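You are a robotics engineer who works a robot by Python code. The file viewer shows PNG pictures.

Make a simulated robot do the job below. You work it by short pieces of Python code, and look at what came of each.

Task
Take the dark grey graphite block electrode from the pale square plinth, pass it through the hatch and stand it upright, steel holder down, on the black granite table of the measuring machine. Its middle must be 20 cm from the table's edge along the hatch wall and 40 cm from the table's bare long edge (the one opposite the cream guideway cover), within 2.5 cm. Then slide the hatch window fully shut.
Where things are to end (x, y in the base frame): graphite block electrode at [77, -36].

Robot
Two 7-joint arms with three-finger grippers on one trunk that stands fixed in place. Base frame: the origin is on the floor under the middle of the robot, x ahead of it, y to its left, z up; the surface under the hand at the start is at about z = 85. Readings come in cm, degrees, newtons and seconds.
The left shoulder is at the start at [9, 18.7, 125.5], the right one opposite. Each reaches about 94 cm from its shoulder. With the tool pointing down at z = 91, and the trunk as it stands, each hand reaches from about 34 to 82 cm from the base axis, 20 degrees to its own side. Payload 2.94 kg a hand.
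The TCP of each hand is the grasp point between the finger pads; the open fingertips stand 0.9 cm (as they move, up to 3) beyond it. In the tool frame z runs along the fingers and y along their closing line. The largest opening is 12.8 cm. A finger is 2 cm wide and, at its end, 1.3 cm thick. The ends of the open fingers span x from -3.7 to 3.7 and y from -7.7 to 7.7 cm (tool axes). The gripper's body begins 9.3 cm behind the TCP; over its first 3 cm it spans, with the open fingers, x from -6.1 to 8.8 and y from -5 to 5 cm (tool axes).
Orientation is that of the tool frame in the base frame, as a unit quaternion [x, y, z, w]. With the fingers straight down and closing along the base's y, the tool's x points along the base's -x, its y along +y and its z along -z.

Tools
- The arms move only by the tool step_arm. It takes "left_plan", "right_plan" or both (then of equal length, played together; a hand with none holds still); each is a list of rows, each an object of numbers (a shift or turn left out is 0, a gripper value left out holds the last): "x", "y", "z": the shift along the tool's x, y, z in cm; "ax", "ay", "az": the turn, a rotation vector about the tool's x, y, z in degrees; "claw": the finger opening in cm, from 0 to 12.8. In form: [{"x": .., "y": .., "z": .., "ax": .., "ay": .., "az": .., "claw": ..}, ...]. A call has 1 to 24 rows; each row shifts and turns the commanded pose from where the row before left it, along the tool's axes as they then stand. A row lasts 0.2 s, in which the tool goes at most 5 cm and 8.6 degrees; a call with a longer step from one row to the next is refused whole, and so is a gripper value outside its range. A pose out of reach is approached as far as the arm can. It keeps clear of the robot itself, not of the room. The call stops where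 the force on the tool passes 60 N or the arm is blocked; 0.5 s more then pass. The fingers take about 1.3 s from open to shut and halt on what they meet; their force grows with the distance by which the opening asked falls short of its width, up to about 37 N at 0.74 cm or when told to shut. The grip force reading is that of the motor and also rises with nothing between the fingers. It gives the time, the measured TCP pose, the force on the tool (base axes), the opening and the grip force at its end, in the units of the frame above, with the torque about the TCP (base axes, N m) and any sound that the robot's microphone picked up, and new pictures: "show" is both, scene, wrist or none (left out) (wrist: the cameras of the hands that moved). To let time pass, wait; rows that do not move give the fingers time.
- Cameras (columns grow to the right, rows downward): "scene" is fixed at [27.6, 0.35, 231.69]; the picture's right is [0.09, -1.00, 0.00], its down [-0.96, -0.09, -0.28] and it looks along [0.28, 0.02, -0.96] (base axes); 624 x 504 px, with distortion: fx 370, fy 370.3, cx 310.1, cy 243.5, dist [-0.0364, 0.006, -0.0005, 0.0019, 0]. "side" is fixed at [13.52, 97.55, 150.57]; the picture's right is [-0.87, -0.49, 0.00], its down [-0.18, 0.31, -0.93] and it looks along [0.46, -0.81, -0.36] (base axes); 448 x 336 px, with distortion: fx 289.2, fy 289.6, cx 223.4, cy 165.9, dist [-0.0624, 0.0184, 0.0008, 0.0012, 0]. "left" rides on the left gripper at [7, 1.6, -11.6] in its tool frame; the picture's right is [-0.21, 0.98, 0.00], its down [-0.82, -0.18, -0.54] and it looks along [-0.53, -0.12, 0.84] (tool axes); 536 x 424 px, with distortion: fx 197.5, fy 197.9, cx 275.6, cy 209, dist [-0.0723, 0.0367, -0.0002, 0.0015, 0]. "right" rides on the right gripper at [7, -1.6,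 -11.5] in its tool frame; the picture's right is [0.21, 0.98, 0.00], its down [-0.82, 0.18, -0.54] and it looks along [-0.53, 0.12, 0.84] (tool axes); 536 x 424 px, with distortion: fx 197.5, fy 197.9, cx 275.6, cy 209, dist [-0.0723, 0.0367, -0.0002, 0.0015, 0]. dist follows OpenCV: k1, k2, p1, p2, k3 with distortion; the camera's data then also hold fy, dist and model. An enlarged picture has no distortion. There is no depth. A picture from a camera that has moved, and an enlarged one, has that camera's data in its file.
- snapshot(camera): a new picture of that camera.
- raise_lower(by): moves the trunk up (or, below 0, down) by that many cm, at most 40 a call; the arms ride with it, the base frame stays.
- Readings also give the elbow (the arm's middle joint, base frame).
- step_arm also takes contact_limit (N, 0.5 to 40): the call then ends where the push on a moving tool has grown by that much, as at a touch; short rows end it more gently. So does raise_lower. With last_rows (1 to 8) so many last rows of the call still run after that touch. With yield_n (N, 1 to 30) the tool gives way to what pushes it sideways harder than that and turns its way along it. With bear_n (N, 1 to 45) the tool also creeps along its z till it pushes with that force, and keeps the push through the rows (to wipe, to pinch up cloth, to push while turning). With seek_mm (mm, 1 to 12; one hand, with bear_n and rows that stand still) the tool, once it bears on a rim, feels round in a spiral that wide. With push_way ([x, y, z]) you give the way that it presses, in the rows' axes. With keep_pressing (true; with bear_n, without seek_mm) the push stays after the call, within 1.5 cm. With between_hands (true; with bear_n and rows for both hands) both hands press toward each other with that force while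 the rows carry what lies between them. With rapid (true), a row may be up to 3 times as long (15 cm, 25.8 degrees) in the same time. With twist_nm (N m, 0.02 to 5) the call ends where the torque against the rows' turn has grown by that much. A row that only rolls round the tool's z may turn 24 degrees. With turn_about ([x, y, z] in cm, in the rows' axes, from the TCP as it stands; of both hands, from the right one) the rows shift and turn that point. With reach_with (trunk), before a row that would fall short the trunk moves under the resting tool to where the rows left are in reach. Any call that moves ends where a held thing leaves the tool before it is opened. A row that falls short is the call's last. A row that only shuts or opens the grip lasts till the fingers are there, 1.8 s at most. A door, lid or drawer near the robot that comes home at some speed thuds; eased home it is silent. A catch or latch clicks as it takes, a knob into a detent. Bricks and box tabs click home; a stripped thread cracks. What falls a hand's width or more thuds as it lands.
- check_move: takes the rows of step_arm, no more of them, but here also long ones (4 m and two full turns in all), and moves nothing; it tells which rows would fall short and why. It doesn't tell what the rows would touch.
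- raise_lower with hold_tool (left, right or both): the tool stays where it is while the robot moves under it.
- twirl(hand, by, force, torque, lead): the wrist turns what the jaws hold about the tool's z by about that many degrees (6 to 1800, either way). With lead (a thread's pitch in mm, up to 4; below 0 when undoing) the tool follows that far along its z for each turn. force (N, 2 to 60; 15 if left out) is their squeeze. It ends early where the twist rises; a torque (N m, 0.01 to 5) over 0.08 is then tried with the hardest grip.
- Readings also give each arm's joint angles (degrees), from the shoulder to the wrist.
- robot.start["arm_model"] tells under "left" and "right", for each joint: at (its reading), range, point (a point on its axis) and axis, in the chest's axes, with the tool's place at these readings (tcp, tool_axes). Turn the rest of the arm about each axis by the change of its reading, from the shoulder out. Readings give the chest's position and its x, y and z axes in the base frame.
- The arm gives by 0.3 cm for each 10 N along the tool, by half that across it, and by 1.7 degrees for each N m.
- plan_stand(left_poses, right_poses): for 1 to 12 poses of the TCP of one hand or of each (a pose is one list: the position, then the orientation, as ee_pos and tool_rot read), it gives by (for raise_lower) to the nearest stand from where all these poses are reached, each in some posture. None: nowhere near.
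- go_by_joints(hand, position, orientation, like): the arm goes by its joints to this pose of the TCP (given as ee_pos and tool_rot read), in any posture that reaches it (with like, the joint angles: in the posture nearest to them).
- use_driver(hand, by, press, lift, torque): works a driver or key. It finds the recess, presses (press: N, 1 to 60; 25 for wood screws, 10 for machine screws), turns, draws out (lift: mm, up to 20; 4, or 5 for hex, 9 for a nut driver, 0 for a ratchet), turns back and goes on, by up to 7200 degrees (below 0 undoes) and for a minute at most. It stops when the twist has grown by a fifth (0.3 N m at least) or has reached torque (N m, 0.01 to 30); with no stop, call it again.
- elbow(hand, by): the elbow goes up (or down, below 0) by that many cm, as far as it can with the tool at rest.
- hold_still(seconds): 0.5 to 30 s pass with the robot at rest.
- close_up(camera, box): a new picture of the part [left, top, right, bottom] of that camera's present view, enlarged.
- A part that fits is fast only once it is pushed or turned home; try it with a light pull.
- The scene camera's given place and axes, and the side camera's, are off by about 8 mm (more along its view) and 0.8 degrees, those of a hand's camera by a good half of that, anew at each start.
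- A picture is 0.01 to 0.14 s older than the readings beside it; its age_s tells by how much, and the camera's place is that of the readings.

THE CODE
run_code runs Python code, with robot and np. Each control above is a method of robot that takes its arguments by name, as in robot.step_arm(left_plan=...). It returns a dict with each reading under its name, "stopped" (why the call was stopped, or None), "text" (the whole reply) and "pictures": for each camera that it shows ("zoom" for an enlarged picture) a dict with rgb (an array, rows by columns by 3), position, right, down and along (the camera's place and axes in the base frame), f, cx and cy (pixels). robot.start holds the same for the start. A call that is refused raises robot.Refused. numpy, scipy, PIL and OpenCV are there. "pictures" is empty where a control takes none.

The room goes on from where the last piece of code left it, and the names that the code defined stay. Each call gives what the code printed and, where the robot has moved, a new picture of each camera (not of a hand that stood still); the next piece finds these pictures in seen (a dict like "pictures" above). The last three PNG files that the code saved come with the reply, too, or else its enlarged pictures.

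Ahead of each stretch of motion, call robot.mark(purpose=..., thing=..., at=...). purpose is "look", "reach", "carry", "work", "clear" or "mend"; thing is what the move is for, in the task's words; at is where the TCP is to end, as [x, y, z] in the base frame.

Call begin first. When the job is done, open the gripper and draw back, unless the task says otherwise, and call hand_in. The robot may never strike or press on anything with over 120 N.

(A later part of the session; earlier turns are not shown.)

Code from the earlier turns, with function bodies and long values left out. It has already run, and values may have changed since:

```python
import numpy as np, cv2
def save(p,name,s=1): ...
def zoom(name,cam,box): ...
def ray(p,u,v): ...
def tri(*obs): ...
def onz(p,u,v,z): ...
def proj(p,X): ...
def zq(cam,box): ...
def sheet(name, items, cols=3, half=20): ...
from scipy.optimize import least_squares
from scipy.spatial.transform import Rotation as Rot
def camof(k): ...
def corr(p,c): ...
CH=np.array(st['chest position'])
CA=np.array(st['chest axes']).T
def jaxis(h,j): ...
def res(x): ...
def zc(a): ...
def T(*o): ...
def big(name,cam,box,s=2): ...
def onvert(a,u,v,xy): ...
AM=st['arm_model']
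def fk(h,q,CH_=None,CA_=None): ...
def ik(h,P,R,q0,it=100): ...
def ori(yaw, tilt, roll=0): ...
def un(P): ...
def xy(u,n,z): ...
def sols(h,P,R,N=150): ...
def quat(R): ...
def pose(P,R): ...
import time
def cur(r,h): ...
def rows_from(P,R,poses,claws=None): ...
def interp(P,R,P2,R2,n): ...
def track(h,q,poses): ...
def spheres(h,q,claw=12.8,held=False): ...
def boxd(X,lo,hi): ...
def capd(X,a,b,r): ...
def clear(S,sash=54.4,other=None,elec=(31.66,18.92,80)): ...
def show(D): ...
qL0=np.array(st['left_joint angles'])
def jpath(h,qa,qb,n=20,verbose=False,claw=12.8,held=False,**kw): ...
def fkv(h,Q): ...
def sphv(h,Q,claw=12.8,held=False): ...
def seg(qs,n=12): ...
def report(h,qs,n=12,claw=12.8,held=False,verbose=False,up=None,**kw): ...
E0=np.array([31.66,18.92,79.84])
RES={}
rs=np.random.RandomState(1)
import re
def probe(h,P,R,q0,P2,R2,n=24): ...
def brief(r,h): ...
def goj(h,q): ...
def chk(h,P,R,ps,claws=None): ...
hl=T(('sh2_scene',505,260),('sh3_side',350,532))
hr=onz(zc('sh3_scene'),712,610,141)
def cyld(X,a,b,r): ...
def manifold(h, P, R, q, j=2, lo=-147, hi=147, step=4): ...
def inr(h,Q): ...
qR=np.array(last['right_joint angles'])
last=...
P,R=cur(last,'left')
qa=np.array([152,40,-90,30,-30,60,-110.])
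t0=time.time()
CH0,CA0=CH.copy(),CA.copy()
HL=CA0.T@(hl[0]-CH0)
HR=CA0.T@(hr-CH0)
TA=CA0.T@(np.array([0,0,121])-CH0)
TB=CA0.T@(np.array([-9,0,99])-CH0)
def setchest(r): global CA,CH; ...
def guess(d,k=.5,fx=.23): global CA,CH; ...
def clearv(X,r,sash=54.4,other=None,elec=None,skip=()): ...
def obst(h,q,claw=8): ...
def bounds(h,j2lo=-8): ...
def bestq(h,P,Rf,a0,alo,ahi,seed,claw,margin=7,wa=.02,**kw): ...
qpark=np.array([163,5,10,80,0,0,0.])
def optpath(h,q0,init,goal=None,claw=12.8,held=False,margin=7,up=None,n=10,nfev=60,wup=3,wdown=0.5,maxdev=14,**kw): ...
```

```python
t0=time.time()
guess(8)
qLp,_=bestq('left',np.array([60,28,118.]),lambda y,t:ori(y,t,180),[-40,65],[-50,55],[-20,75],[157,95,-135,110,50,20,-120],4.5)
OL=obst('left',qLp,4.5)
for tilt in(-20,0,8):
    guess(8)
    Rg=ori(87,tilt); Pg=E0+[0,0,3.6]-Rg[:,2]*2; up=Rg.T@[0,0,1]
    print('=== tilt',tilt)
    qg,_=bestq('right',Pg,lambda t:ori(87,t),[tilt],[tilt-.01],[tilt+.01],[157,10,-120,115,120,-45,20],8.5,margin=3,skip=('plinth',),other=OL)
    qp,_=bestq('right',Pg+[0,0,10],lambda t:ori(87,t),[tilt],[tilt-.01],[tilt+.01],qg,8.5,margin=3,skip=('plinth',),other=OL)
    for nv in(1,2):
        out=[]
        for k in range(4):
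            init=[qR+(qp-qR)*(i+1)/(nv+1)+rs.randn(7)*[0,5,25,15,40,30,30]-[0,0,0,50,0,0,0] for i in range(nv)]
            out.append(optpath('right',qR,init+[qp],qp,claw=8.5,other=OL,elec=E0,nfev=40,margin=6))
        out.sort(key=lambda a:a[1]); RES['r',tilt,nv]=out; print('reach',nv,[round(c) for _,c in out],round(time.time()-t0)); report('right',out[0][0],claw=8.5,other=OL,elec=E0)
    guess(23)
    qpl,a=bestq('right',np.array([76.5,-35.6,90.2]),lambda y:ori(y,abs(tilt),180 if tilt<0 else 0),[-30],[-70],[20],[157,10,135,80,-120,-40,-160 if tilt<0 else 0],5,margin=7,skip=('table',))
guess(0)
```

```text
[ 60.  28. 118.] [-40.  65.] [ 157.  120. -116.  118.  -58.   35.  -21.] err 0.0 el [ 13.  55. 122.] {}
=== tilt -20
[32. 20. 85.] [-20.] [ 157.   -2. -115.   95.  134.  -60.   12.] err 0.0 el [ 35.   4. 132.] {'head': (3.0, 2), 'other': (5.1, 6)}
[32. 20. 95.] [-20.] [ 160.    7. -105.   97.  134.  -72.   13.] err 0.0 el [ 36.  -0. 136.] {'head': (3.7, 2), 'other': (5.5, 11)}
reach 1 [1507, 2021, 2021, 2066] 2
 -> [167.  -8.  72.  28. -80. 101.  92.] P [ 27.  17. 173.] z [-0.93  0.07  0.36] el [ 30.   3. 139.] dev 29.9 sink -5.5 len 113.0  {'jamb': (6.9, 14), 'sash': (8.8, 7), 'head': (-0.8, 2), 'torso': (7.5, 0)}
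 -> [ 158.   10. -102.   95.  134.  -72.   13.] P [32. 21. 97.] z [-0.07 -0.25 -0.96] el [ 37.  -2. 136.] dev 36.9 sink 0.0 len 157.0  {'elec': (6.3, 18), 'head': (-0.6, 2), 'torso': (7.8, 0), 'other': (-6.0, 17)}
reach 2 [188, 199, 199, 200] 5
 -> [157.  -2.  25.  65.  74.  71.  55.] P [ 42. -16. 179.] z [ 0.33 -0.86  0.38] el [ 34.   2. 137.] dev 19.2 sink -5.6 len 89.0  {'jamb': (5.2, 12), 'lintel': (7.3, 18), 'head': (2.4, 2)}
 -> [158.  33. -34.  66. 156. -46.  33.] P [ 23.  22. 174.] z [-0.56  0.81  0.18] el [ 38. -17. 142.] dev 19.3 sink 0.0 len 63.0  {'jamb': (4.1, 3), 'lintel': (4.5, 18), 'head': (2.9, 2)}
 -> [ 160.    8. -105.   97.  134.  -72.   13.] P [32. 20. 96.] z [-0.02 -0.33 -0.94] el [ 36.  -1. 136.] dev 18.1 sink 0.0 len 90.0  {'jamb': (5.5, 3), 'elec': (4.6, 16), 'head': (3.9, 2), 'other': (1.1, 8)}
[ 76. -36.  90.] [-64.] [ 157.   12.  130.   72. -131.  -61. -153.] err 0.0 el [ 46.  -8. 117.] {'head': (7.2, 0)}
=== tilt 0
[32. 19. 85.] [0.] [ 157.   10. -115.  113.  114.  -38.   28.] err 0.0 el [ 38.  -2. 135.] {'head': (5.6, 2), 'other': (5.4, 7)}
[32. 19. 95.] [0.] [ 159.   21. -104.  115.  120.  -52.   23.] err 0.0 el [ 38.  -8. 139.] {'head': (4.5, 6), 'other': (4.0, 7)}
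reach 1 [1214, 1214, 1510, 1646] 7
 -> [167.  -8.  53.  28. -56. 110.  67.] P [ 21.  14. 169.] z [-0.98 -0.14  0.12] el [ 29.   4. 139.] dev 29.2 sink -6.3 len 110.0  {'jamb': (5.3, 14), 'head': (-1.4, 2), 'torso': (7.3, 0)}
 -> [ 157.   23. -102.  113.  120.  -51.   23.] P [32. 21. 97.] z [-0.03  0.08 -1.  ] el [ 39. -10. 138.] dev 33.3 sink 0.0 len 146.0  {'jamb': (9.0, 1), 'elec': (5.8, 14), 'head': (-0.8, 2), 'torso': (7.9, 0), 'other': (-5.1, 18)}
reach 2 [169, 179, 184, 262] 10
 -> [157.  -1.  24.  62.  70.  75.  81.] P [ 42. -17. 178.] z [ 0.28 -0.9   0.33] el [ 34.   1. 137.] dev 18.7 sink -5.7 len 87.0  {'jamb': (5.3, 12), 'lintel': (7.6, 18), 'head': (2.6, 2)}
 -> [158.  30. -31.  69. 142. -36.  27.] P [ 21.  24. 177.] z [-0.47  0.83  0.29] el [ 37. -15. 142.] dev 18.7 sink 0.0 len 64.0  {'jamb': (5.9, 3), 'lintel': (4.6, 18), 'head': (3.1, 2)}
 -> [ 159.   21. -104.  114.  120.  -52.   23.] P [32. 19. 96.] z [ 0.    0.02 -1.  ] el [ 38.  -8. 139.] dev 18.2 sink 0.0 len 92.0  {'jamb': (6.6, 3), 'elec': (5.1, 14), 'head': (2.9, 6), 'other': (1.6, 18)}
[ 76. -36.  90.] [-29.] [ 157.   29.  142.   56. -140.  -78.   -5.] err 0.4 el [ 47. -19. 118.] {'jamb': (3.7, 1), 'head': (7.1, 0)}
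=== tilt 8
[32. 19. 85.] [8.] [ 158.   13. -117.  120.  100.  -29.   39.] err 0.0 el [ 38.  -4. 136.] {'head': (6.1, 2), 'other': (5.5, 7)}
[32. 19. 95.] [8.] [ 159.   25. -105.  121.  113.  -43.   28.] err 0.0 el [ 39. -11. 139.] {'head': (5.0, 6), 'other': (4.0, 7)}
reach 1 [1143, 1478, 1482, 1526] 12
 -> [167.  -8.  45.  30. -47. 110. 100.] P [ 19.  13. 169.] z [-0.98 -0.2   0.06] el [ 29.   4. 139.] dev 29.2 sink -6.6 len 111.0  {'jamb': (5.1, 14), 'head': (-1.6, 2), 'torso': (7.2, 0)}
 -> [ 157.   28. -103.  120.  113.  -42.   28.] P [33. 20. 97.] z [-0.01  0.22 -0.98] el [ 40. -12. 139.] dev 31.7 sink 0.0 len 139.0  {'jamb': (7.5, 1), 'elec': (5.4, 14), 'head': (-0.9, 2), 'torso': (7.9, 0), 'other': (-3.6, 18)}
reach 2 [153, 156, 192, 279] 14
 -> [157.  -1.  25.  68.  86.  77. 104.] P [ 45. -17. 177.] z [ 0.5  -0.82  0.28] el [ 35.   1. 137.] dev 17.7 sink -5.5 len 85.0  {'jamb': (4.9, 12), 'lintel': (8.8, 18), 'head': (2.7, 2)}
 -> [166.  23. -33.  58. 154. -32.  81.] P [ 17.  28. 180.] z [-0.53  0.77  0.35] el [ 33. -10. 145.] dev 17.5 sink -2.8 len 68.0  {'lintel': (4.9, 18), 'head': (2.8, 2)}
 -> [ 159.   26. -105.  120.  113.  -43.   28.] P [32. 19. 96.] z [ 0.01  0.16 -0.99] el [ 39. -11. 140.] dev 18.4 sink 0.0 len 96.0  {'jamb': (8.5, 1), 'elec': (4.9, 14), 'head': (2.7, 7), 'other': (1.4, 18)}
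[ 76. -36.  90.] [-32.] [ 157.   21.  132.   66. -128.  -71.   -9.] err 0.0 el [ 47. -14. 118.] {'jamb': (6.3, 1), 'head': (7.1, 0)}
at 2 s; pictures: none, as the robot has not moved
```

```python
t0=time.time()
for d in(0,8):
    guess(d,fx=.26); tilt=12
    OL=obst('left',np.array([157,125,-116,110,-58,35,-21.]),4.5)
    Rg=ori(87,tilt); Pg=E0+[0,0,3.6]-Rg[:,2]*2; up=Rg.T@[0,0,1]
    qp,_=bestq('right',Pg+[0,0,10],lambda t:ori(87,t),[tilt],[tilt-.01],[tilt+.01],[157,10,-120,115,120,-45,20],8.5,margin=3,skip=('plinth',),other=OL)
    qe=np.array([157,15,128,72,-122,-68,-12.])
    for nm,qa,qb,kw in(('reach',qR,qp,dict(claw=8.5,elec=E0)),('carry',qp,qe,dict(claw=5,held=True,up=up))):
        out=[]
        for k in range(6):
            init=[qa+(qb-qa)*s+rs.randn(7)*[0,3,20,5,30,30,30] for s in (.15,.8)] if nm=='reach' else [qa+(qb-qa)*s+rs.randn(7)*[0,3,10,5,10,0,10]-[0,0,0,0,0,50,0] for s in (.25,.7)]
            for v in init: v[3]=30+10*k; v[1]=22
            out.append(optpath('right',qa,init+[qb],qb,other=OL,nfev=50,margin=5,maxdev=17,**kw))
        out.sort(key=lambda a:a[1]); RES[nm,d]=out; print(nm,d,[round(c) for _,c in out],round(time.time()-t0)); report('right',out[0][0],other=OL,**kw)
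print('left only')
for d in(24,28,32):
    guess(d,fx=.26)
    for qk in([168,18,20,90,0,0,0],[168,28,20,90,0,0,0]):
        report('right',[np.array(qk,float),np.array(qk)+.01],claw=5)
        bestq('left',np.array([75.3,-34.5,90]),lambda y:ori(y,35),[-42],[-70],[-10],[152,0,-100,40,-80,70,-90],5,margin=4,skip=('table',),other=obst('right',qk))
guess(0)
```

```text
[32. 19. 95.] [12.] [ 159.   14. -121.  121.  103.  -20.   35.] err 0.0 el [ 35.  -5. 147.] {'head': (6.1, 2), 'other': (7.1, 7)}
reach 0 [84, 104, 223, 249, 338, 364] 6
 -> [157.   7.  46.  32.  10.  97. 116.] P [ 37. -19. 182.] z [-0.52 -0.83  0.19] el [ 33.  -4. 149.] dev 16.4 sink -5.5 len 79.0  {'jamb': (3.5, 14), 'lintel': (4.3, 18), 'head': (5.0, 2)}
 -> [157.  13. -80.  75.  54.  83.  62.] P [ 10.  31. 154.] z [-0.97  0.02  0.25] el [ 34.  -3. 147.] dev 18.7 sink 0.0 len 78.0  {'jamb': (5.5, 16), 'lintel': (5.6, 8), 'head': (4.4, 2)}
 -> [ 159.   15. -121.  121.  103.  -20.   35.] P [32. 19. 96.] z [ 0.01  0.22 -0.98] el [ 35.  -5. 147.] dev 19.8 sink 0.0 len 79.0  {'elec': (4.8, 14), 'head': (5.4, 2), 'other': (-0.1, 18)}
carry 0 [58, 58, 58, 58, 64, 64] 11
 -> [ 163.   32.  -84.   33.  133. -110.   13.] P [ 54.  10. 153.] z [ 0.08  0.34 -0.94] el [ 33. -14. 153.] dev 16.6 sink -3.6 len 73.0 tilt 18 {'jamb': (5.2, 3), 'sash': (8.5, 8), 'head': (5.8, 0), 'other': (4.7, 19)}
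 -> [ 157.   11.   86.   28.  -90. -110.   -5.] P [ 69. -12. 151.] z [ 0.4  -0.14 -0.9 ] el [ 35.  -8. 149.] dev 17.3 sink 0.0 len 49.0 tilt 40 {'jamb': (6.2, 3), 'lintel': (4.2, 7), 'sash': (3.4, 19), 'head': (5.8, 2)}
 -> [ 157.   15.  128.   72. -122.  -68.  -12.] P [ 72. -34. 127.] z [ 0.36 -0.14 -0.92] el [ 37. -10. 147.] dev 6.4 sink 0.0 len 36.0 tilt 19 {'head': (6.9, 2)}
[32. 19. 95.] [12.] [ 167.   24. -112.  124.  116.  -30.   26.] err 0.0 el [ 36. -10. 143.] {'head': (3.9, 6), 'other': (4.0, 7)}
reach 8 [50, 79, 82, 164, 181, 214] 16
 -> [157.  16.   2.  35.  62. 110. 113.] P [ 41. -20. 171.] z [-0.35 -0.93  0.04] el [ 37.  -8. 140.] dev 17.9 sink -7.4 len 81.0  {'jamb': (4.6, 12), 'head': (5.7, 2)}
 -> [ 157.   34. -105.  103.   79.   96.   55.] P [ 27.  20. 142.] z [-0.73  0.23  0.65] el [ 40. -16. 139.] dev 18.1 sink 0.0 len 67.0  {'jamb': (4.8, 2), 'head': (3.8, 13)}
 -> [ 167.   24. -113.  124.  116.  -30.   26.] P [32. 19. 95.] z [ 0.01  0.21 -0.98] el [ 36. -10. 143.] dev 17.8 sink 0.0 len 63.0  {'jamb': (5.2, 2), 'elec': (4.6, 14), 'head': (3.6, 13), 'other': (4.1, 7)}
carry 8 [55, 55, 55, 55, 55, 55] 21
 -> [ 167.   33.  -72.   35.  126. -110.    9.] P [ 53.  12. 148.] z [ 0.1   0.43 -0.9 ] el [ 34. -15. 145.] dev 14.4 sink -3.9 len 67.0 tilt 16 {'jamb': (4.7, 3), 'head': (4.2, 6), 'other': (5.3, 16)}
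 -> [ 157.   22.   84.   28.  -87. -110.  -17.] P [ 73. -23. 140.] z [ 0.36 -0.07 -0.93] el [ 40. -15. 140.] dev 17.3 sink 0.0 len 58.0 tilt 42 {'jamb': (4.9, 3), 'sash': (3.5, 19), 'head': (5.1, 0)}
 -> [ 157.   15.  128.   72. -122.  -68.  -12.] P [ 74. -34. 114.] z [ 0.29 -0.14 -0.95] el [ 41. -10. 137.] dev 5.1 sink 0.0 len 31.0 tilt 16 {'jamb': (6.5, 2), 'head': (7.1, 0)}
left only
 -> [168.  18.  20.  90.   0.   0.   0.] P [ 10. -24. 173.] z [-0.56 -0.27  0.78] el [ 40.  -9. 126.] dev 0.0 sink 0.0 len 0.0  {'jamb': (5.4, 6), 'head': (3.7, 2)}
[ 75. -34.  90.] [-40.] [ 152.   10. -105.   46.  -69.   51. -152.] err 0.0 el [ 46.   2. 112.] {'head': (5.1, 2), 'other': (4.7, 3)}
 -> [168.  28.  20.  90.   0.   0.   0.] P [  8. -32. 172.] z [-0.6  -0.28  0.74] el [ 41. -16. 127.] dev 0.0 sink 0.0 len 0.0  {'jamb': (-0.6, 6), 'head': (4.7, 0)}
[ 75. -34.  90.] [-40.] [ 152.   10. -105.   46.  -69.   51. -152.] err 0.0 el [ 46.   2. 112.] {'head': (5.1, 2)}
 -> [168.  18.  20.  90.   0.   0.   0.] P [ 14. -24. 169.] z [-0.53 -0.27  0.8 ] el [ 42.  -9. 121.] dev 0.0 sink 0.0 len 0.0  {'jamb': (4.9, 6), 'head': (3.7, 2)}
[ 75. -34.  90.] [-41.] [ 152.   13.  -92.   46.  -80.   60. -152.] err 0.0 el [ 48.   4. 107.] {'head': (4.9, 2), 'other': (4.7, 3)}
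 -> [168.  28.  20.  90.   0.   0.   0.] P [ 12. -32. 168.] z [-0.58 -0.28  0.77] el [ 43. -16. 122.] dev 0.0 sink 0.0 len 0.0  {'jamb': (-2.0, 6), 'head': (4.7, 0)}
[ 75. -34.  90.] [-41.] [ 152.   13.  -92.   46.  -80.   60. -152.] err 0.0 el [ 48.   4. 107.] {'head': (4.9, 2), 'other': (6.2, 5)}
 -> [168.  18.  20.  90.   0.   0.   0.] P [ 18. -24. 165.] z [-0.5  -0.27  0.82] el [ 44.  -9. 116.] dev 0.0 sink 0.0 len 0.0  {'jamb': (3.0, 10), 'head': (3.7, 2)}
[ 75. -34.  90.] [-43.] [ 152.   13.  -78.   46.  -90.   68. -155.] err 0.0 el [ 49.   4. 103.] {'head': (4.7, 2), 'other': (3.5, 5)}
 -> [168.  28.  20.  90.   0.   0.   0.] P [ 15. -32. 164.] z [-0.55 -0.28  0.79] el [ 45. -16. 117.] dev 0.0 sink 0.0 len 0.0  {'jamb': (-2.0, 6), 'head': (4.7, 0)}
[ 75. -34.  90.] [-43.] [ 152.   13.  -78.   46.  -90.   68. -155.] err 0.0 el [ 49.   4. 103.] {'head': (4.7, 2), 'other': (3.7, 5)}
at 2 s; pictures: none, as the robot has not moved
```

```python
import io,contextlib
def multi(h,P,Rf,a0,alo,ahi,claw,N=10,**kw):
    lo,hi=bounds(h); found=[]
    for i in range(N):
        b=io.StringIO()
        with contextlib.redirect_stdout(b): q,a=bestq(h,P,Rf,a0,alo,ahi,rs.uniform(lo,hi),claw,**kw)
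        p,R,_=fkv(h,q); e=np.linalg.norm(p[0]-P)+np.abs(R[0]-Rf(*a)).max()*30
        found.append((e,q,b.getvalue()))
    found.sort(key=lambda a:a[0]); keep=[]
    for e,q,s in found:
        if (e<.6 or not keep) and all(np.abs(q-k).max()>30 for k in keep): keep.append(q); print('   ',s.strip())
    return keep
t0=time.time()
for hd in(-93,87,177):
    for d in(4,9,14,20):
        guess(d,fx=.26); Rg=ori(hd,35); Pg=E0+[0,0,3.6]-Rg[:,2]*2
        print(hd,d,round(time.time()-t0)); multi('left',Pg,lambda t:ori(hd,t),[35],[34.9],[35.1],8.5,N=8,margin=3,skip=('plinth',))
guess(0)
```

```text
-93 4 0
    [32. 20. 85.] [35.] [ 152.  137. -142.  140.  -73.   65.  113.] err 9.7 el [  3.  54. 119.] {}
-93 9 1
    [32. 20. 85.] [35.] [ 152.  130. -142.  140.  111.  -59.  -67.] err 4.5 el [  7.  55. 117.] {}
-93 14 1
    [32. 20. 85.] [35.] [ 156.  132. -142.  140.  114.  -62.  -67.] err 2.5 el [  8.  55. 110.] {}
-93 20 2
    [32. 20. 85.] [35.] [ 166.   24.  132.  140. -121.  -79.  164.] err 3.9 el [ 43.  15. 127.] {'head': (2.1, 1)}
87 4 3
    [32. 18. 85.] [35.] [ 152.   16. -142.  140.  -86.   48.   32.] err 2.5 el [ 41.   7. 138.] {'head': (5.2, 0)}
87 9 3
    [32. 18. 85.] [35.] [ 157.   22. -142.  140.  -78.   51.   22.] err 1.7 el [ 41.  10. 135.] {'head': (4.0, 0)}
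87 14 4
    [32. 18. 85.] [35.] [ 167.   25. -141.  140.  -65.   54.   11.] err 3.3 el [ 40.  11. 135.] {'head': (1.7, 1)}
87 20 5
    [32. 18. 85.] [35.] [ 167.   42. -126.  140.  -60.   77.   10.] err 4.9 el [ 42.  21. 128.] {'head': (4.0, 2)}
177 4 6
    [33. 19. 85.] [35.] [ 152.   63. -142.  133.  127.  -55. -125.] err 8.9 el [ 36.  36. 140.] {}
177 9 6
    [33. 19. 85.] [35.] [ 152.   69. -142.  132.  -52.   60.   51.] err 3.5 el [ 37.  39. 133.] {}
177 14 7
    [33. 19. 85.] [35.] [ 152.   76. -137.  132.  128.  -68. -128.] err 0.0 el [ 36.  42. 126.] {}
177 20 8
    [33. 19. 85.] [35.] [ 157.   86. -127.  136.  131.  -80. -122.] err 0.0 el [ 34.  46. 119.] {}
    [33. 19. 85.] [35.] [ 157.   86. -127.  136.  -49.   80.   58.] err 0.0 el [ 34.  46. 119.] {}
at 2 s; pictures: none, as the robot has not moved
```

```python
LQ={24:[np.array([152,10,-105,42,-69,51,28.]),np.array([160,40,-110,100,-69,51,28.])],30:[np.array([152,11,-85,42,-85,62,28.])],0:[np.array([152,48,-113,138,-29,-18,-37.]),np.array([160,40,-125,135,-70,-30,10.])],6:[]}
ST=[]
for d,ql in LQ.items():
    guess(d,fx=.26); ST.append((CH.copy(),CA.copy(),3.7 if d<10 else 54.4,np.vstack([obst('left',q,4) for q in ql]) if ql else None))
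def parkres(q,P,R,verbose=False):
    global CH,CA
    out=[]
    for ch,ca,sash,oth in ST:
        CH,CA=ch,ca; X,r,_,_=sphv('right',q,8.5); D=clearv(X,r,sash=sash,other=oth)
        out+=[2*max((7 if k!='head' else 4)-v.min(),0) for k,v in D.items()]+[max(10-D['head'][:,5:].min(),0),max(10-D['jamb'][:,5:].min(),0)]
        if verbose: print({k:(round(float(v.min()),1),int(v.argmin())) for k,v in D.items() if v.min()<10})
    guess(0); return np.array(out)
guess(0); OL=obst('left',qL0,12.8); t0=time.time()
for nv in(0,1):
    out=[]
    for k in range(6):
        e=np.array([162,14,20,90,50,60,120.])+rs.randn(7)*[0,2,15,20,50,40,30]
        init=[qR+(e-qR)*.5+rs.randn(7)*[0,2,10,10,20,20,20]-[0,0,0,30,0,0,0]][:nv]+[e]
        out.append(optpath('right',qR,init,parkres,claw=8.5,other=OL,nfev=50,margin=6,maxdev=16,wdown=.1,n=14))
    out.sort(key=lambda a:a[1]); RES['park',nv]=out; print(nv,[round(c) for _,c in out],round(time.time()-t0))
    for qs,c in out[:2]: report('right',qs,claw=8.5,other=OL,n=24); parkres(qs[-1],0,0,True)
```

```text
0 [291, 430, 567, 568, 732, 877] 4
 -> [167.  13.  -8.  48. 132. 110. 164.] P [ 41.  -8. 187.] z [ 0.73 -0.68  0.07] el [ 28.  -5. 154.] dev 19.5 sink -4.1 len 88.0  {'jamb': (1.2, 7), 'lintel': (1.8, 8), 'head': (2.7, 2)}
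{'head': (2.7, 2), 'other': (1.1, 3)}
{'jamb': (9.0, 0), 'sash': (8.3, 15), 'head': (2.7, 2), 'other': (0.3, 3)}
{'lintel': (6.2, 18), 'sash': (6.8, 14), 'head': (2.7, 2), 'other': (8.4, 0)}
{'sash': (3.6, 14), 'head': (2.7, 2)}
 -> [167.  15.  26.  30.   5. 110. -18.] P [ 18. -17. 184.] z [-0.83 -0.54 -0.13] el [ 28.  -8. 155.] dev 21.4 sink -3.5 len 94.0  {'jamb': (-4.7, 14), 'lintel': (0.9, 12), 'head': (3.6, 2)}
{'jamb': (7.5, 18), 'head': (3.6, 2), 'other': (2.9, 3)}
{'jamb': (8.6, 0), 'sash': (8.1, 7), 'head': (3.6, 2), 'other': (2.2, 3)}
{'lintel': (7.9, 7), 'sash': (8.3, 6), 'head': (3.6, 2), 'other': (8.5, 0)}
{'jamb': (8.7, 17), 'lintel': (8.4, 12), 'sash': (5.2, 7), 'head': (3.6, 2)}
1 [39, 39, 39, 41, 44, 260] 13
 -> [157.   2.  34.  43.  45. 110. 112.] P [ 38. -18. 175.] z [-0.15 -0.97 -0.2 ] el [ 32.  -1. 148.] dev 14.0 sink -2.8 len 70.0  {'jamb': (5.7, 12), 'lintel': (8.6, 7), 'head': (3.6, 2), 'other': (5.3, 6)}
 -> [167.  23.  -2.  37.  16. 103.  94.] P [ 10. -12. 185.] z [-0.93 -0.34 -0.14] el [ 28. -11. 156.] dev 3.7 sink -0.9 len 32.0  {'jamb': (5.4, 16), 'lintel': (8.6, 8), 'head': (3.6, 2), 'other': (6.0, 5)}
{'jamb': (7.4, 1), 'head': (4.4, 2), 'other': (5.5, 3)}
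{'jamb': (7.0, 1), 'head': (4.4, 2), 'other': (3.9, 3)}
{'jamb': (8.7, 3), 'sash': (8.2, 3), 'head': (4.4, 2), 'other': (8.8, 0)}
{'jamb': (8.2, 3), 'sash': (5.9, 3), 'head': (4.4, 2)}
 -> [157.   2.  30.  66. 106. 110. 162.] P [ 49. -14. 174.] z [ 0.8  -0.52 -0.3 ] el [ 32.  -1. 148.] dev 12.7 sink -2.6 len 66.0  {'jamb': (5.8, 7), 'lintel': (7.9, 8), 'head': (3.5, 2)}
 -> [167.  23.  -6.  89. 155. 110. 164.] P [ 23. -12. 191.] z [ 0.79 -0.29  0.54] el [ 28. -11. 156.] dev 3.8 sink -1.1 len 33.0  {'jamb': (5.8, 18), 'lintel': (5.4, 18), 'head': (3.5, 2)}
{'jamb': (7.3, 1), 'head': (4.4, 2), 'other': (5.4, 3)}
{'jamb': (7.0, 1), 'head': (4.4, 2), 'other': (3.9, 3)}
{'jamb': (8.8, 3), 'sash': (8.2, 3), 'head': (4.4, 2), 'other': (8.8, 0)}
{'jamb': (8.3, 3), 'sash': (5.9, 3), 'head': (4.4, 2)}
at 2 s; pictures: none, as the robot has not moved
```

```python
guess(0)
PK=[qR,np.array([158,3,34,46,47,108,112.]),np.array([166,23,0,46,18,100,96.])]
report('right',PK,claw=8.5,other=OL,n=30); parkres(PK[-1],0,0,True)
X,r_,P_,R_=sphv('right',seg(PK,30),8.5); D=clearv(X,r_,other=OL,skip=('head',))
assert min(v.min() for v in D.values())>4
robot.mark(purpose='clear',thing='hatch',at=[round(float(v),1) for v in P_[-1]])
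try: last=goj('right',PK[1])
except robot.Refused as e: print('refused',e)
else:
    qa=np.array(last['right_joint angles']); report('right',[qa,PK[2]],claw=8.5,other=OL,n=30)
    X,r_,P_,R_=sphv('right',seg([qa,PK[2]],30),8.5); D=clearv(X,r_,other=OL,skip=('head',))
    if last['stopped'] is None and min(v.min() for v in D.values())>3.5: last=goj('right',PK[2])
```

```text
-> [158.   3.  34.  46.  47. 108. 112.] P [ 37. -21. 175.] z [-0.11 -0.97 -0.23] el [ 32.  -2. 148.] dev 13.7 sink -2.2 len 70.0  {'jamb': (3.8, 18), 'lintel': (7.7, 7), 'head': (3.6, 2), 'other': (7.5, 5)}
 -> [166.  23.   0.  46.  18. 100.  96.] P [  7. -15. 183.] z [-0.89 -0.41 -0.22] el [ 29. -12. 155.] dev 4.2 sink -0.6 len 34.0  {'jamb': (3.0, 16), 'lintel': (7.7, 8), 'head': (3.6, 2), 'other': (8.0, 5)}
{'jamb': (7.2, 1), 'head': (4.6, 2), 'other': (5.1, 3)}
{'jamb': (6.9, 1), 'head': (4.6, 2), 'other': (3.2, 3)}
{'jamb': (8.4, 3), 'sash': (7.7, 3), 'head': (4.6, 2), 'other': (8.6, 0)}
{'jamb': (8.1, 3), 'sash': (5.4, 3), 'head': (4.6, 2)}
Traceback (most recent call last):
  File "code38", line 6, in <module>
    assert min(v.min() for v in D.values())>4
           ^^^^^^^^^^^^^^^^^^^^^^^^^^^^^^^^^^
AssertionError
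at 2 s; pictures: none, as the robot has not moved
```

```python
PK=[qR,np.array([157.5,2,32,43,45,109,112.]),np.array([166,23,-2,41,12,100,96.])]
report('right',PK,claw=8.5,other=OL,n=30); parkres(PK[-1],0,0,True)
X,r_,P_,R_=sphv('right',seg(PK,30),8.5); D=clearv(X,r_,other=OL,skip=('head',))
assert min(v.min() for v in D.values())>4
robot.mark(purpose='clear',thing='hatch',at=[round(float(v),1) for v in P_[-1]])
try: last=goj('right',PK[1])
except robot.Refused as e: print('refused',e)
else:
    qa=np.array(last['right_joint angles']); report('right',[qa,PK[2]],claw=8.5,other=OL,n=30)
    X,r_,P_,R_=sphv('right',seg([qa,PK[2]],30),8.5); D=clearv(X,r_,other=OL,skip=('head',))
    if last['stopped'] is None and min(v.min() for v in D.values())>3.5: last=goj('right',PK[2])
```

```text
-> [158.   2.  32.  43.  45. 109. 112.] P [ 37. -18. 176.] z [-0.15 -0.97 -0.17] el [ 32.  -1. 148.] dev 14.5 sink -2.3 len 71.0  {'jamb': (5.2, 18), 'lintel': (8.3, 7), 'head': (3.4, 2), 'other': (5.7, 5)}
 -> [166.  23.  -2.  41.  12. 100.  96.] P [  8. -11. 185.] z [-0.95 -0.28 -0.16] el [ 29. -11. 155.] dev 4.3 sink -0.7 len 33.0  {'jamb': (5.4, 16), 'lintel': (8.9, 8), 'head': (3.5, 2), 'other': (6.2, 5)}
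{'jamb': (7.3, 1), 'head': (4.6, 2), 'other': (5.0, 3)}
{'jamb': (6.9, 1), 'head': (4.6, 2), 'other': (3.2, 3)}
{'jamb': (8.6, 3), 'sash': (7.8, 3), 'head': (4.6, 2), 'other': (8.6, 0)}
{'jamb': (8.2, 3), 'sash': (5.5, 3), 'head': (4.6, 2)}
refused it found no way there; nothing moved
at 2 s; pictures: scene, side
```

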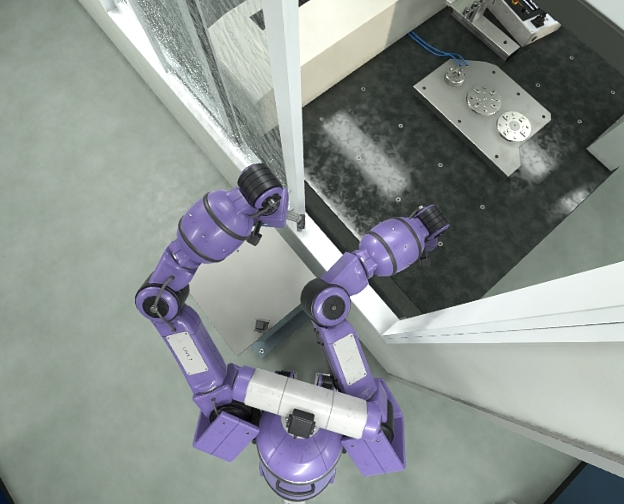

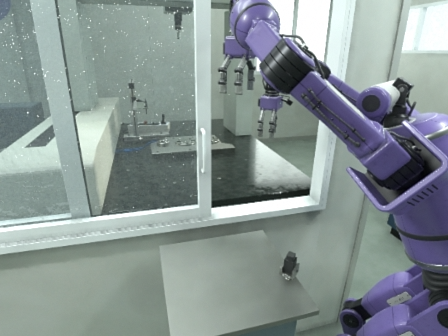

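```python
P,R=cur(last,'right')
def jposes(h,qs,ns):
    Q=np.vstack([seg([a,b],n) for a,b,n in zip(qs[:-1],qs[1:],ns)]); Ps,Rs,_=fkv(h,Q); return list(zip(Ps,Rs)),Q
for v in ([157.5,2,32,43,45,109,112.],[162,8,32,40,45,105,112.],[165,14,32,35,45,100,112.],[165,10,32,45,70,80,112.]):
    qs=[qR,np.array(v),PK[2]]; report('right',qs,claw=8.5,other=OL,n=30)
    ps,Q=jposes('right',qs,[16,8]); print('   ',robot.check_move(right_plan=rows_from(P,R,ps))['text'][:250])
for d in[(0,0,5),(0,0,10),(-3,0,20)]: print(d,chk('right',P,R,interp(P,R,P+np.array(d),R,5)))
```

```text
-> [158.   2.  32.  43.  45. 109. 112.] P [ 37. -18. 176.] z [-0.15 -0.97 -0.17] el [ 32.  -1. 148.] dev 14.5 sink -2.3 len 71.0  {'jamb': (5.2, 18), 'lintel': (8.3, 7), 'head': (3.4, 2), 'other': (5.7, 5)}
 -> [166.  23.  -2.  41.  12. 100.  96.] P [  8. -11. 185.] z [-0.95 -0.28 -0.16] el [ 29. -11. 155.] dev 4.3 sink -0.7 len 33.0  {'jamb': (5.4, 16), 'lintel': (8.9, 8), 'head': (3.5, 2), 'other': (6.2, 5)}
    right hand would fall short: row 16, 17, 18, 19, 20, 21, 22, 23, 24 (row 16: the arm would meet the robot's body; short by 0.9 cm and 1.0 degrees; the last pose is in reach with the trunk moved by 5.0 cm; with reach_with the robot looks for a place f
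 -> [162.   8.  32.  40.  45. 105. 112.] P [ 34. -23. 180.] z [-0.19 -0.97 -0.16] el [ 30.  -4. 151.] dev 14.7 sink -2.5 len 76.0  {'jamb': (0.4, 18), 'lintel': (4.4, 8), 'head': (3.5, 2)}
 -> [166.  23.  -2.  41.  12. 100.  96.] P [  8. -11. 185.] z [-0.95 -0.28 -0.16] el [ 29. -11. 155.] dev 4.6 sink -0.4 len 31.0  {'jamb': (1.5, 16), 'lintel': (5.3, 8), 'head': (3.5, 2)}
    right hand would fall short: row 13, 14, 15, 16, 17, 18, 19, 20, 21, 22, 23, 24 (row 13: the arm would meet the robot's body; short by 1.1 cm and 1.0 degrees; the last pose is in reach with the trunk moved by 5.0 cm; with reach_with the robot looks f
 -> [165.  14.  32.  35.  45. 100. 112.] P [ 33. -28. 184.] z [-0.22 -0.97 -0.11] el [ 29.  -8. 154.] dev 14.8 sink -2.6 len 79.0  {'jamb': (-3.4, 18), 'lintel': (0.8, 8), 'head': (3.9, 2)}
 -> [166.  23.  -2.  41.  12. 100.  96.] P [  8. -11. 185.] z [-0.95 -0.28 -0.16] el [ 29. -11. 155.] dev 4.8 sink -0.3 len 32.0  {'jamb': (-2.2, 16), 'lintel': (1.2, 8), 'head': (3.9, 2)}
    right hand would fall short: row 12, 13, 14, 15, 16, 17, 18, 19, 20, 21, 22, 23, 24 (row 12: the arm would meet the robot's body; short by 4.6 cm and 6.0 degrees; the last pose is in reach with the trunk moved by 5.0 cm; with reach_with the robot loo
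 -> [165.  10.  32.  45.  70.  80. 112.] P [ 40. -27. 190.] z [ 0.27 -0.95  0.15] el [ 29.  -5. 153.] dev 15.3 sink -2.5 len 83.0  {'jamb': (0.2, 12), 'lintel': (-4.0, 18), 'head': (3.2, 2)}
 -> [166.  23.  -2.  41.  12. 100.  96.] P [  8. -11. 185.] z [-0.95 -0.28 -0.16] el [ 29. -11. 155.] dev 7.8 sink 0.0 len 40.0  {'jamb': (-2.3, 16), 'lintel': (-4.1, 18), 'head': (3.2, 2)}
    right hand would fall short: row 12, 13, 14, 15, 16, 17, 18, 19, 20, 21, 22, 23, 24 (row 12: the arm would meet the robot's body; short by 1.3 cm and 2.0 degrees; the last pose is in reach with the trunk moved by 5.0 cm; with reach_with the robot loo
(0, 0, 5) every row is in reach
(0, 0, 10) every row is in reach
(-3, 0, 20) every row is in reach
at 2 s; pictures: scene, side
```

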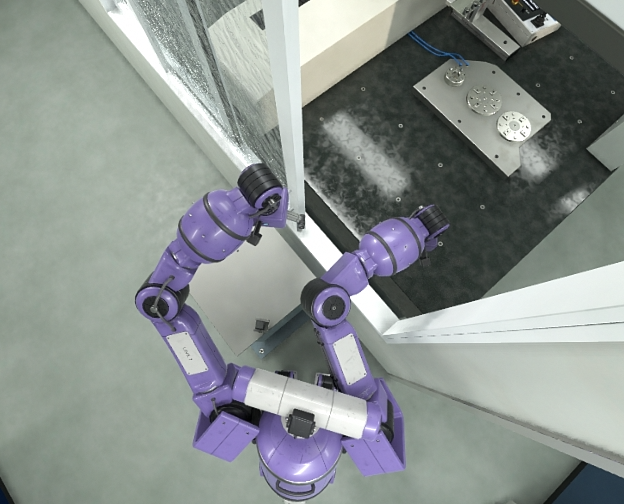

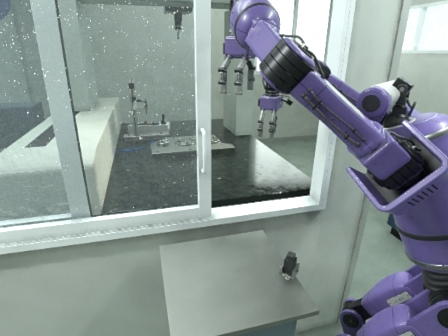

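```python
def pattern(h,P,R,ps):
    t=robot.check_move(**{h+'_plan':rows_from(P,R,ps)})['text']
    m=re.search(r'short: row ([\d, ]+) \(row \d+: ([^;]*);',t)
    bad=set(int(x) for x in m.group(1).split(',')) if m else set()
    tag='' if not m else (m.group(2)[-18:]+' | '+('other posture' if 'another posture' in t else 'trunk' if 'trunk moved' in t else 'none' if 'no clear' in t else ''))
    return ''.join('x' if i+1 in bad else '.' for i in range(len(ps)))+' '+tag
t0=time.time()
for j4 in(45,100):
  for j2 in(-10,0,10,20,30,45,60):
    a=np.array([156,j2,110,j4,60,70,110.]); b=np.array([156,j2,-70,j4,120,70,60.])
    ps,Q=jposes('right',[qR,a,b],[6,18]); print(j4,j2,pattern('right',P,R,ps),round(time.time()-t0))
print(Q[:,2].round(0))
for j3 in(90,115,140):
    a=np.array([156,5,j3,90,50,70,120.]); b=a.copy(); b[1]=105
    ps,Q=jposes('right',[qR,a,b],[4,20]); print('j2 sweep',j3,pattern('right',P,R,ps))
    b[1]=-23; ps,Q=jposes('right',[qR,a,b],[4,14]); print('j2 down ',j3,pattern('right',P,R,ps))
```

```text
45 -10 ..xxxxxxxxxxxxxxxxxxxxxx t the robot's body | none 7
45 0 .....................xxx meet the other arm | none 8
45 10 ..............xx.....xxx t the robot's body | trunk 8
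45 20 ......x.xxxx..xxxx....xx t the robot's body | none 10
45 30 ...xxxxxxxxxxxxxxx.xxxxx t the robot's body | none 15
45 45 ..xxxxxxxxxxxxxxxxxxxx.x t the robot's body | trunk 20
45 60 ....................xxxx t the robot's body | trunk 21
100 -10 ..xxxxxxxxxxxxxxxxxxxxxx t the robot's body | none 27
100 0 .....................xxx t the robot's body | none 28
100 10 .........x.....xx.....xx t the robot's body | none 29
100 20 ...xxxxxxxxxxxxxxxxxxxxx t the robot's body | none 36
100 30 ..xxxxxxxxxxxxxxxxxxxxxx t the robot's body | trunk 44
100 45 ....xx............x..... t the robot's body | trunk 46
100 60 .xxxxxx...........xxxxxx t the robot's body | other posture 50
[123. 120. 118. 115. 113. 110. 100.  90.  80.  70.  60.  50.  40.  30.
  20.  10.  -0. -10. -20. -30. -40. -50. -60. -70.]
j2 sweep 90 .....xxxxxxxxxxxxxxxxxxx t the robot's body | other posture
j2 down  90 .......xxxxxxxxxxx t the robot's body | other posture
j2 sweep 115 ......xxxxxxxxxxxxxxxxxx t the robot's body | other posture
j2 down  115 .......xxxxxxxxxxx t the robot's body | trunk
j2 sweep 140 ......x.xxxxxxxxxxxxxxxx t the robot's body | other posture
j2 down  140 .......xxxxxxxxxxx t the robot's body | other posture
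at 2 s; pictures: scene, side
```

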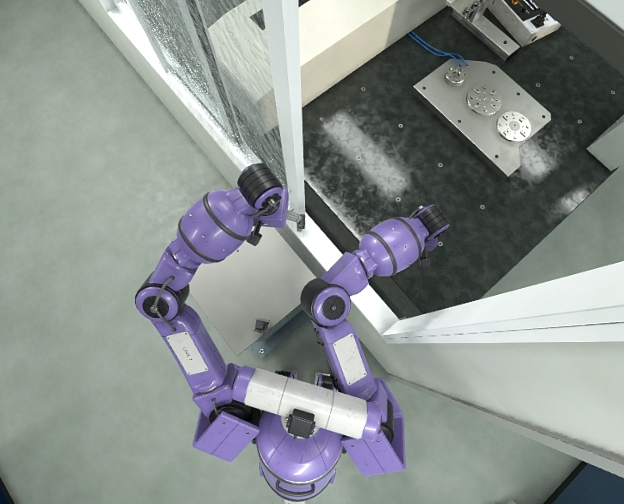

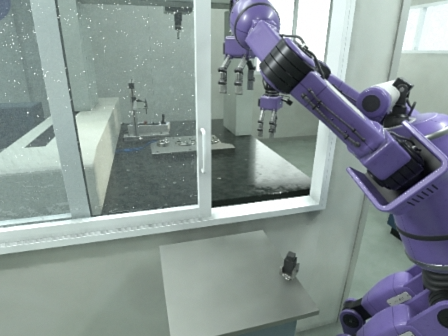

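```python
P,R=cur(last,'left'); t0=time.time()
for j1 in(146,149,151,153,157,165):
    a=np.array([j1,60,-90,80,-50,70,-110.]); b=a.copy(); b[1]=0; b[3]=60; b[2]=-130
    ps,Q=jposes('left',[qL0,a,b],[4,20]); print(j1,'in 3/row ',pattern('left',P,R,ps),round(time.time()-t0))
    b=a.copy(); b[1]=140
    ps,Q=jposes('left',[qL0,a,b],[4,20]); print(j1,'out 4/row',pattern('left',P,R,ps),round(time.time()-t0))
```

```text
146 in 3/row  ............xxxxxxxxxxxx t the robot's body | trunk 1
146 out 4/row ........................  1
149 in 3/row  ............xxxxxxxxxxxx t the robot's body | trunk 2
149 out 4/row ........................  3
151 in 3/row  ............xxxxxxxxxxxx t the robot's body | trunk 4
151 out 4/row ........................  4
153 in 3/row  ..........xxxxxxxxxxxxxx meet the other arm | trunk 5
153 out 4/row ........................  5
157 in 3/row  .......xxxxxxxxxxxxxxxxx meet the other arm | trunk 7
157 out 4/row ........................  7
165 in 3/row  .......xxxxxxxxxxxxxxxxx meet the other arm | none 8
165 out 4/row ........................  9
at 2 s; pictures: scene, side
```

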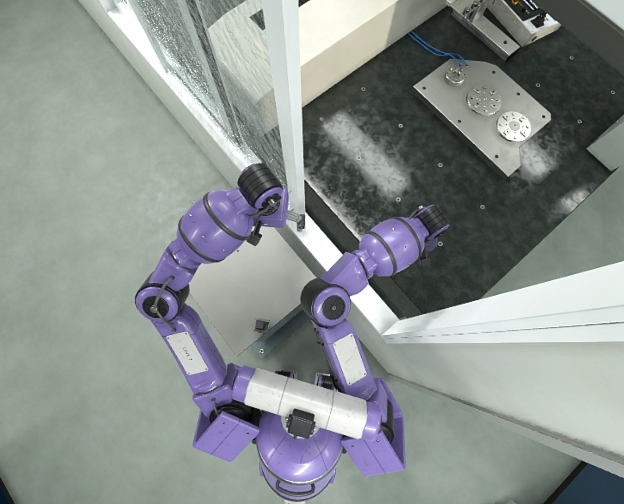

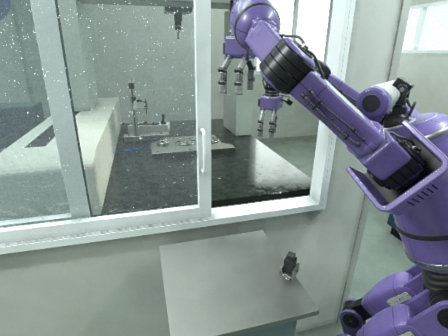

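```python
t0=time.time()
for j3 in(0,60):
  for j1 in(143,147,150,154):
    a=np.array([j1,70,j3,60,-90,60,-110.]); b=a.copy(); b[1]=-2
    ps,Q=jposes('left',[qL0,np.array([155,75,-40,70,-80,80,-120.]),a,b],[3,3,18]); print(j3,j1,'in 4/row ',pattern('left',P,R,ps),round(time.time()-t0))
for j2,j3,j4 in((60,-90,25),(60,0,30),(60,0,90),(80,-90,90),(60,-140,90),(130,-90,60)):
    a=np.array([154,j2,j3,j4,-60,60,-110.]); b=a.copy(); b[0]=114
    ps,Q=jposes('left',[qL0,a,b],[4,20]); print(j2,j3,j4,'j1 down 2/row',pattern('left',P,R,ps),round(time.time()-t0))
```

```text
0 143 in 4/row  ...................xxxxx t the robot's body | none 2
0 147 in 4/row  ...................xxxxx t the robot's body | none 4
0 150 in 4/row  ..................xxxxxx t the robot's body | none 7
0 154 in 4/row  .................xxxxxxx t the robot's body | none 9
60 143 in 4/row  .....xxxxxxxxxxxxxxxxxxx s at the shoulder) | other posture 11
60 147 in 4/row  .....xxxxxxxxxxxxxxxxxxx t the robot's body | other posture 12
60 150 in 4/row  .....xxxxxxxxxxxxxxxxxxx t the robot's body | trunk 14
60 154 in 4/row  .....xxxxxxxxxxxxxxxxxxx t the robot's body | trunk 16
60 -90 25 j1 down 2/row ........x..xxxxxxxxxxxxx t the robot's body | other posture 18
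60 0 30 j1 down 2/row .........x...........xxx t the robot's body | other posture 19
60 0 90 j1 down 2/row ........................  20
80 -90 90 j1 down 2/row .......................x t the robot's body | other posture 21
60 -140 90 j1 down 2/row .......xxxxxxxxxxxxxxxxx t the robot's body | other posture 22
130 -90 60 j1 down 2/row ........................  23
at 2 s; pictures: scene, side
```

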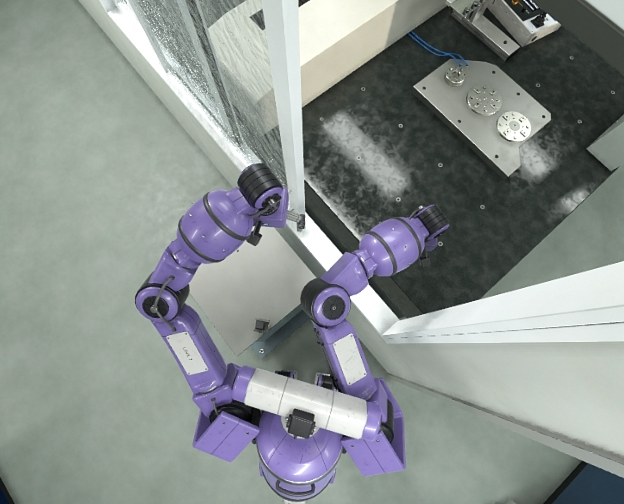

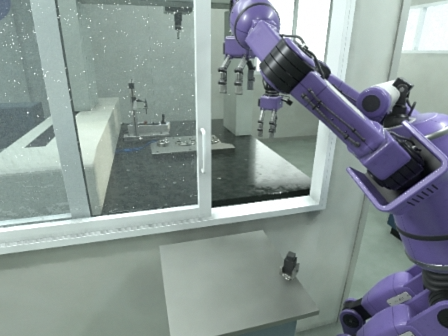

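```python
def pattern2(r,pl,pr):
    kw={}
    if pl: kw['left_plan']=rows_from(*cur(r,'left'),pl)
    if pr: kw['right_plan']=rows_from(*cur(r,'right'),pr)
    res=robot.check_move(**kw); out=[]
    for h,ps in(('left',pl),('right',pr)):
        if not ps: continue
        t=res.get(h+' hand would fall short','')
        m=re.search(r'row ([\d, ]+) \(row \d+: ([^;]*);([^;]*)',t)
        bad=set(int(x) for x in m.group(1).split(',')) if m else set()
        out.append(h[0]+':'+''.join('x' if i+1 in bad else '.' for i in range(len(ps)))+(' '+m.group(2)[-22:]+m.group(3) if m else ''))
    return '  '.join(out)
qLo=np.array([155,125,-100,80,-57,80,-130.])
pl,_=jposes('left',[qL0,qLo,qLo],[4,20]); t0=time.time()
for j4 in(60,110):
  for j2 in(-3,1,5,9):
    a=np.array([155.5,j2,20,j4,90,70,110.]); b=np.array([155.5,j2,-140,j4,120,70,60.])
    ps,Q=jposes('right',[qR,a,b],[8,16]); print(j4,j2,pattern2(last,pl,ps),round(time.time()-t0))
print(Q[:,2].round(0))
```

```text
60 -3 l:........................  r:......xxxxxxxxxxxxxxxxxx  meet the robot's body short by 9.0 cm and 12.0 degrees 7
60 1 l:........................  r:........................ 8
60 5 l:........................  r:...........x............  meet the robot's body short by 4.6 cm and 6.0 degrees 10
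60 9 l:........................  r:...........x............  meet the robot's body short by 3.6 cm and 5.0 degrees 12
110 -3 l:........................  r:......xxxxxxxxxxxxxxxxxx  meet the robot's body short by 6.4 cm and 9.0 degrees 20
110 1 l:........................  r:.............xxxxxxxxxxx  meet the robot's body short by 3.6 cm and 5.0 degrees 23
110 5 l:........................  r:..............xxxxxxxxxx  meet the robot's body short by 8.9 cm and 11.0 degrees 27
110 9 l:........................  r:........x.....xxxxxxxxxx  meet the robot's body short by 1.1 cm and 1.0 degrees 31
[ 112.   99.   86.   73.   59.   46.   33.   20.   10.    0.  -10.  -20.
  -30.  -40.  -50.  -60.  -70.  -80.  -90. -100. -110. -120. -130. -140.]
at 2 s; pictures: scene, side
```

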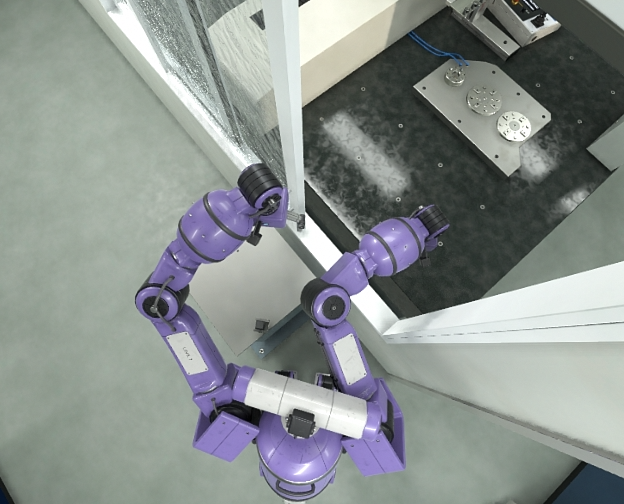

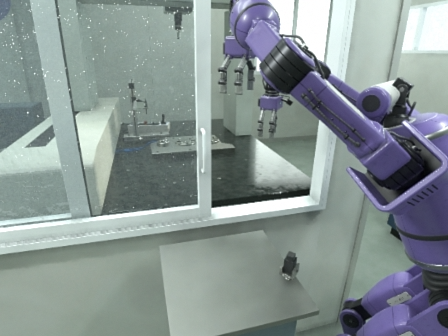

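```python
AM['right']['range'][0]=[154.6,170]; AM['left']['range'][0]=[148,170]
def bounds(h,j2lo=None):
    rg=np.array(AM[h]['range'],float); lo=rg[:,0]+8; hi=rg[:,1]-8; lo[3]=30; hi[3]=140; lo[2]=-142; hi[2]=142; lo[5]=-110; hi[5]=110
    if h=='right': lo[0],hi[0]=155.4,155.6; lo[1],hi[1]=1,7
    else: lo[0],hi[0]=150,160; lo[1]=45
    return lo,hi
qpark=np.array([155.5,4,10,70,-160,-100,-70.])
for d in(0,4,8):
  guess(d,fx=.26); report('right',[qpark,qpark+.01],sash=3.7,claw=8.5)
  for tilt in(80,70):
    print('d',d,'tilt',tilt); q=np.array([152,80,-135,110,-95,-25,15.])
    for u in np.linspace(57.8,7.1,5):
        y0=-50-42*(57.8-u)/50.7
        q,a=bestq('left',xy(u,40.1,116.5)-ori(y0,tilt)[:,2]*1.6,lambda y:ori(y,tilt,180),[y0],[-95],[-25],q,1.3,other=obst('right',qpark),skip=('handle','sash','jamb'),wa=.1)
guess(0)
```

```text
-> [ 156.    4.   10.   70. -160. -100.  -70.] P [ 10. -13. 173.] z [-0.6  -0.75 -0.28] el [ 32.  -1. 147.] dev 0.0 sink -0.0 len 0.0  {'head': (4.0, 2)}
d 0 tilt 80
[ 68.  14. 117.] [-25.] [ 150.   79. -142.  124.  -24.  -39.  -40.] err 0.4 el [ 29.  44. 142.] {}
[ 59.   5. 117.] [-50.] [ 150.   81. -142.  129.  -59.  -30.  -18.] err 0.1 el [ 29.  45. 141.] {}
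[ 51.  -4. 117.] [-73.] [ 150.   73. -141.  130.  -90.  -32.    7.] err 0.0 el [ 32.  41. 143.] {}
[ 42. -13. 117.] [-87.] [ 150.   60. -135.  134.  -85.  -36.    3.] err 0.0 el [ 36.  34. 145.] {}
[ 33. -22. 117.] [-95.] [ 150.   45. -125.  137.  -66.  -39.  -12.] err 0.1 el [ 39.  24. 146.] {'head': (7.5, 0), 'other': (6.2, 5)}
d 0 tilt 70
[ 68.  14. 117.] [-46.] [ 150.   84. -139.  110. -108.  -12.   36.] err 0.0 el [ 28.  46. 141.] {}
[ 60.   5. 117.] [-59.] [ 150.   84. -135.  122. -105.  -11.   28.] err 0.0 el [ 28.  46. 141.] {}
[ 51.  -4. 117.] [-74.] [ 150.   77. -132.  129. -105.  -14.   26.] err 0.0 el [ 30.  43. 143.] {}
[ 42. -13. 117.] [-88.] [ 151.   64. -127.  133.  -93.  -19.   15.] err 0.0 el [ 34.  36. 145.] {}
[ 33. -22. 117.] [-95.] [ 150.   49. -117.  136.  -57.  -21.  -15.] err 0.1 el [ 38.  27. 146.] {'other': (4.5, 5)}
 -> [ 156.    4.   10.   70. -160. -100.  -70.] P [ 13. -13. 169.] z [-0.61 -0.75 -0.26] el [ 34.  -1. 142.] dev 0.0 sink -0.0 len 0.0  {'head': (4.0, 2)}
d 4 tilt 80
[ 68.  14. 117.] [-48.] [ 150.   89. -136.  112. -102.  -18.   25.] err 0.0 el [ 27.  48. 135.] {}
[ 59.   5. 117.] [-60.] [ 150.   89. -132.  124. -100.  -18.   20.] err 0.0 el [ 27.  48. 135.] {}
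[ 51.  -4. 117.] [-76.] [ 150.   81. -130.  131. -104.  -22.   22.] err 0.0 el [ 30.  45. 137.] {}
[ 42. -13. 117.] [-89.] [ 152.   67. -127.  135.  -93.  -27.   13.] err 0.0 el [ 35.  37. 140.] {'other': (7.2, 12)}
[ 33. -22. 117.] [-95.] [ 155.   50. -121.  138.  -63.  -34.  -10.] err 0.1 el [ 38.  27. 143.] {'head': (7.5, 2), 'other': (3.6, 12)}
d 4 tilt 70
[ 68.  14. 117.] [-43.] [ 153.   90. -131.  115. -144.   -0.   72.] err 0.0 el [ 26.  48. 136.] {}
[ 60.   5. 117.] [-57.] [ 154.   89. -129.  125. -144.   -3.   70.] err 0.0 el [ 26.  48. 136.] {}
[ 51.  -4. 117.] [-75.] [ 155.   82. -127.  130. -136.  -11.   60.] err 0.0 el [ 29.  44. 139.] {}
[ 42. -13. 117.] [-93.] [ 158.   66. -127.  131. -120.  -20.   44.] err 0.0 el [ 34.  37. 143.] {'other': (5.9, 12)}
[ 33. -22. 117.] [-95.] [ 150.   55. -107.  137.  -41.  -12.  -28.] err 0.2 el [ 38.  30. 141.] {'other': (1.8, 6)}
 -> [ 156.    4.   10.   70. -160. -100.  -70.] P [ 16. -13. 164.] z [-0.62 -0.75 -0.24] el [ 36.  -1. 137.] dev 0.0 sink -0.0 len 0.0  {'head': (4.0, 2)}
d 8 tilt 80
[ 68.  14. 117.] [-50.] [ 151.   94. -127.  113. -134.  -13.   58.] err 0.0 el [ 26.  50. 130.] {}
[ 59.   5. 117.] [-61.] [ 154.   93. -127.  125. -123.  -12.   46.] err 0.0 el [ 26.  49. 131.] {}
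[ 51.  -4. 117.] [-77.] [ 157.   85. -127.  132. -117.  -17.   39.] err 0.0 el [ 29.  46. 133.] {'other': (7.0, 12)}
[ 42. -13. 117.] [-95.] [ 159.   69. -127.  132. -112.  -29.   36.] err 0.2 el [ 34.  38. 138.] {'other': (2.5, 12)}
[ 33. -22. 117.] [-95.] [ 157.   55. -113.  139.  -58.  -25.  -11.] err 0.3 el [ 38.  30. 139.] {'head': (7.0, 5), 'other': (-0.0, 11)}
d 8 tilt 70
[ 68.  14. 117.] [-50.] [ 153.   94. -123.  110.  -22.   14.  -52.] err 0.0 el [ 26.  49. 130.] {}
[ 60.   5. 117.] [-60.] [ 153.   93. -118.  124.  -31.   11.  -42.] err 0.0 el [ 26.  49. 131.] {}
[ 51.  -4. 117.] [-83.] [ 160.   83. -125.  125.   16.   21.  -91.] err 0.0 el [ 30.  45. 135.] {'other': (6.1, 12)}
[ 42. -13. 117.] [-95.] [ 160.   71. -120.  130.   37.   19. -109.] err 0.2 el [ 34.  39. 138.] {'other': (1.1, 12)}
[ 33. -22. 117.] [-95.] [ 160.   58. -108.  136.  102.    9. -164.] err 0.8 el [ 36.  31. 140.] {'head': (6.7, 5), 'other': (-1.8, 6)}
at 2 s; pictures: none, as the robot has not moved
```

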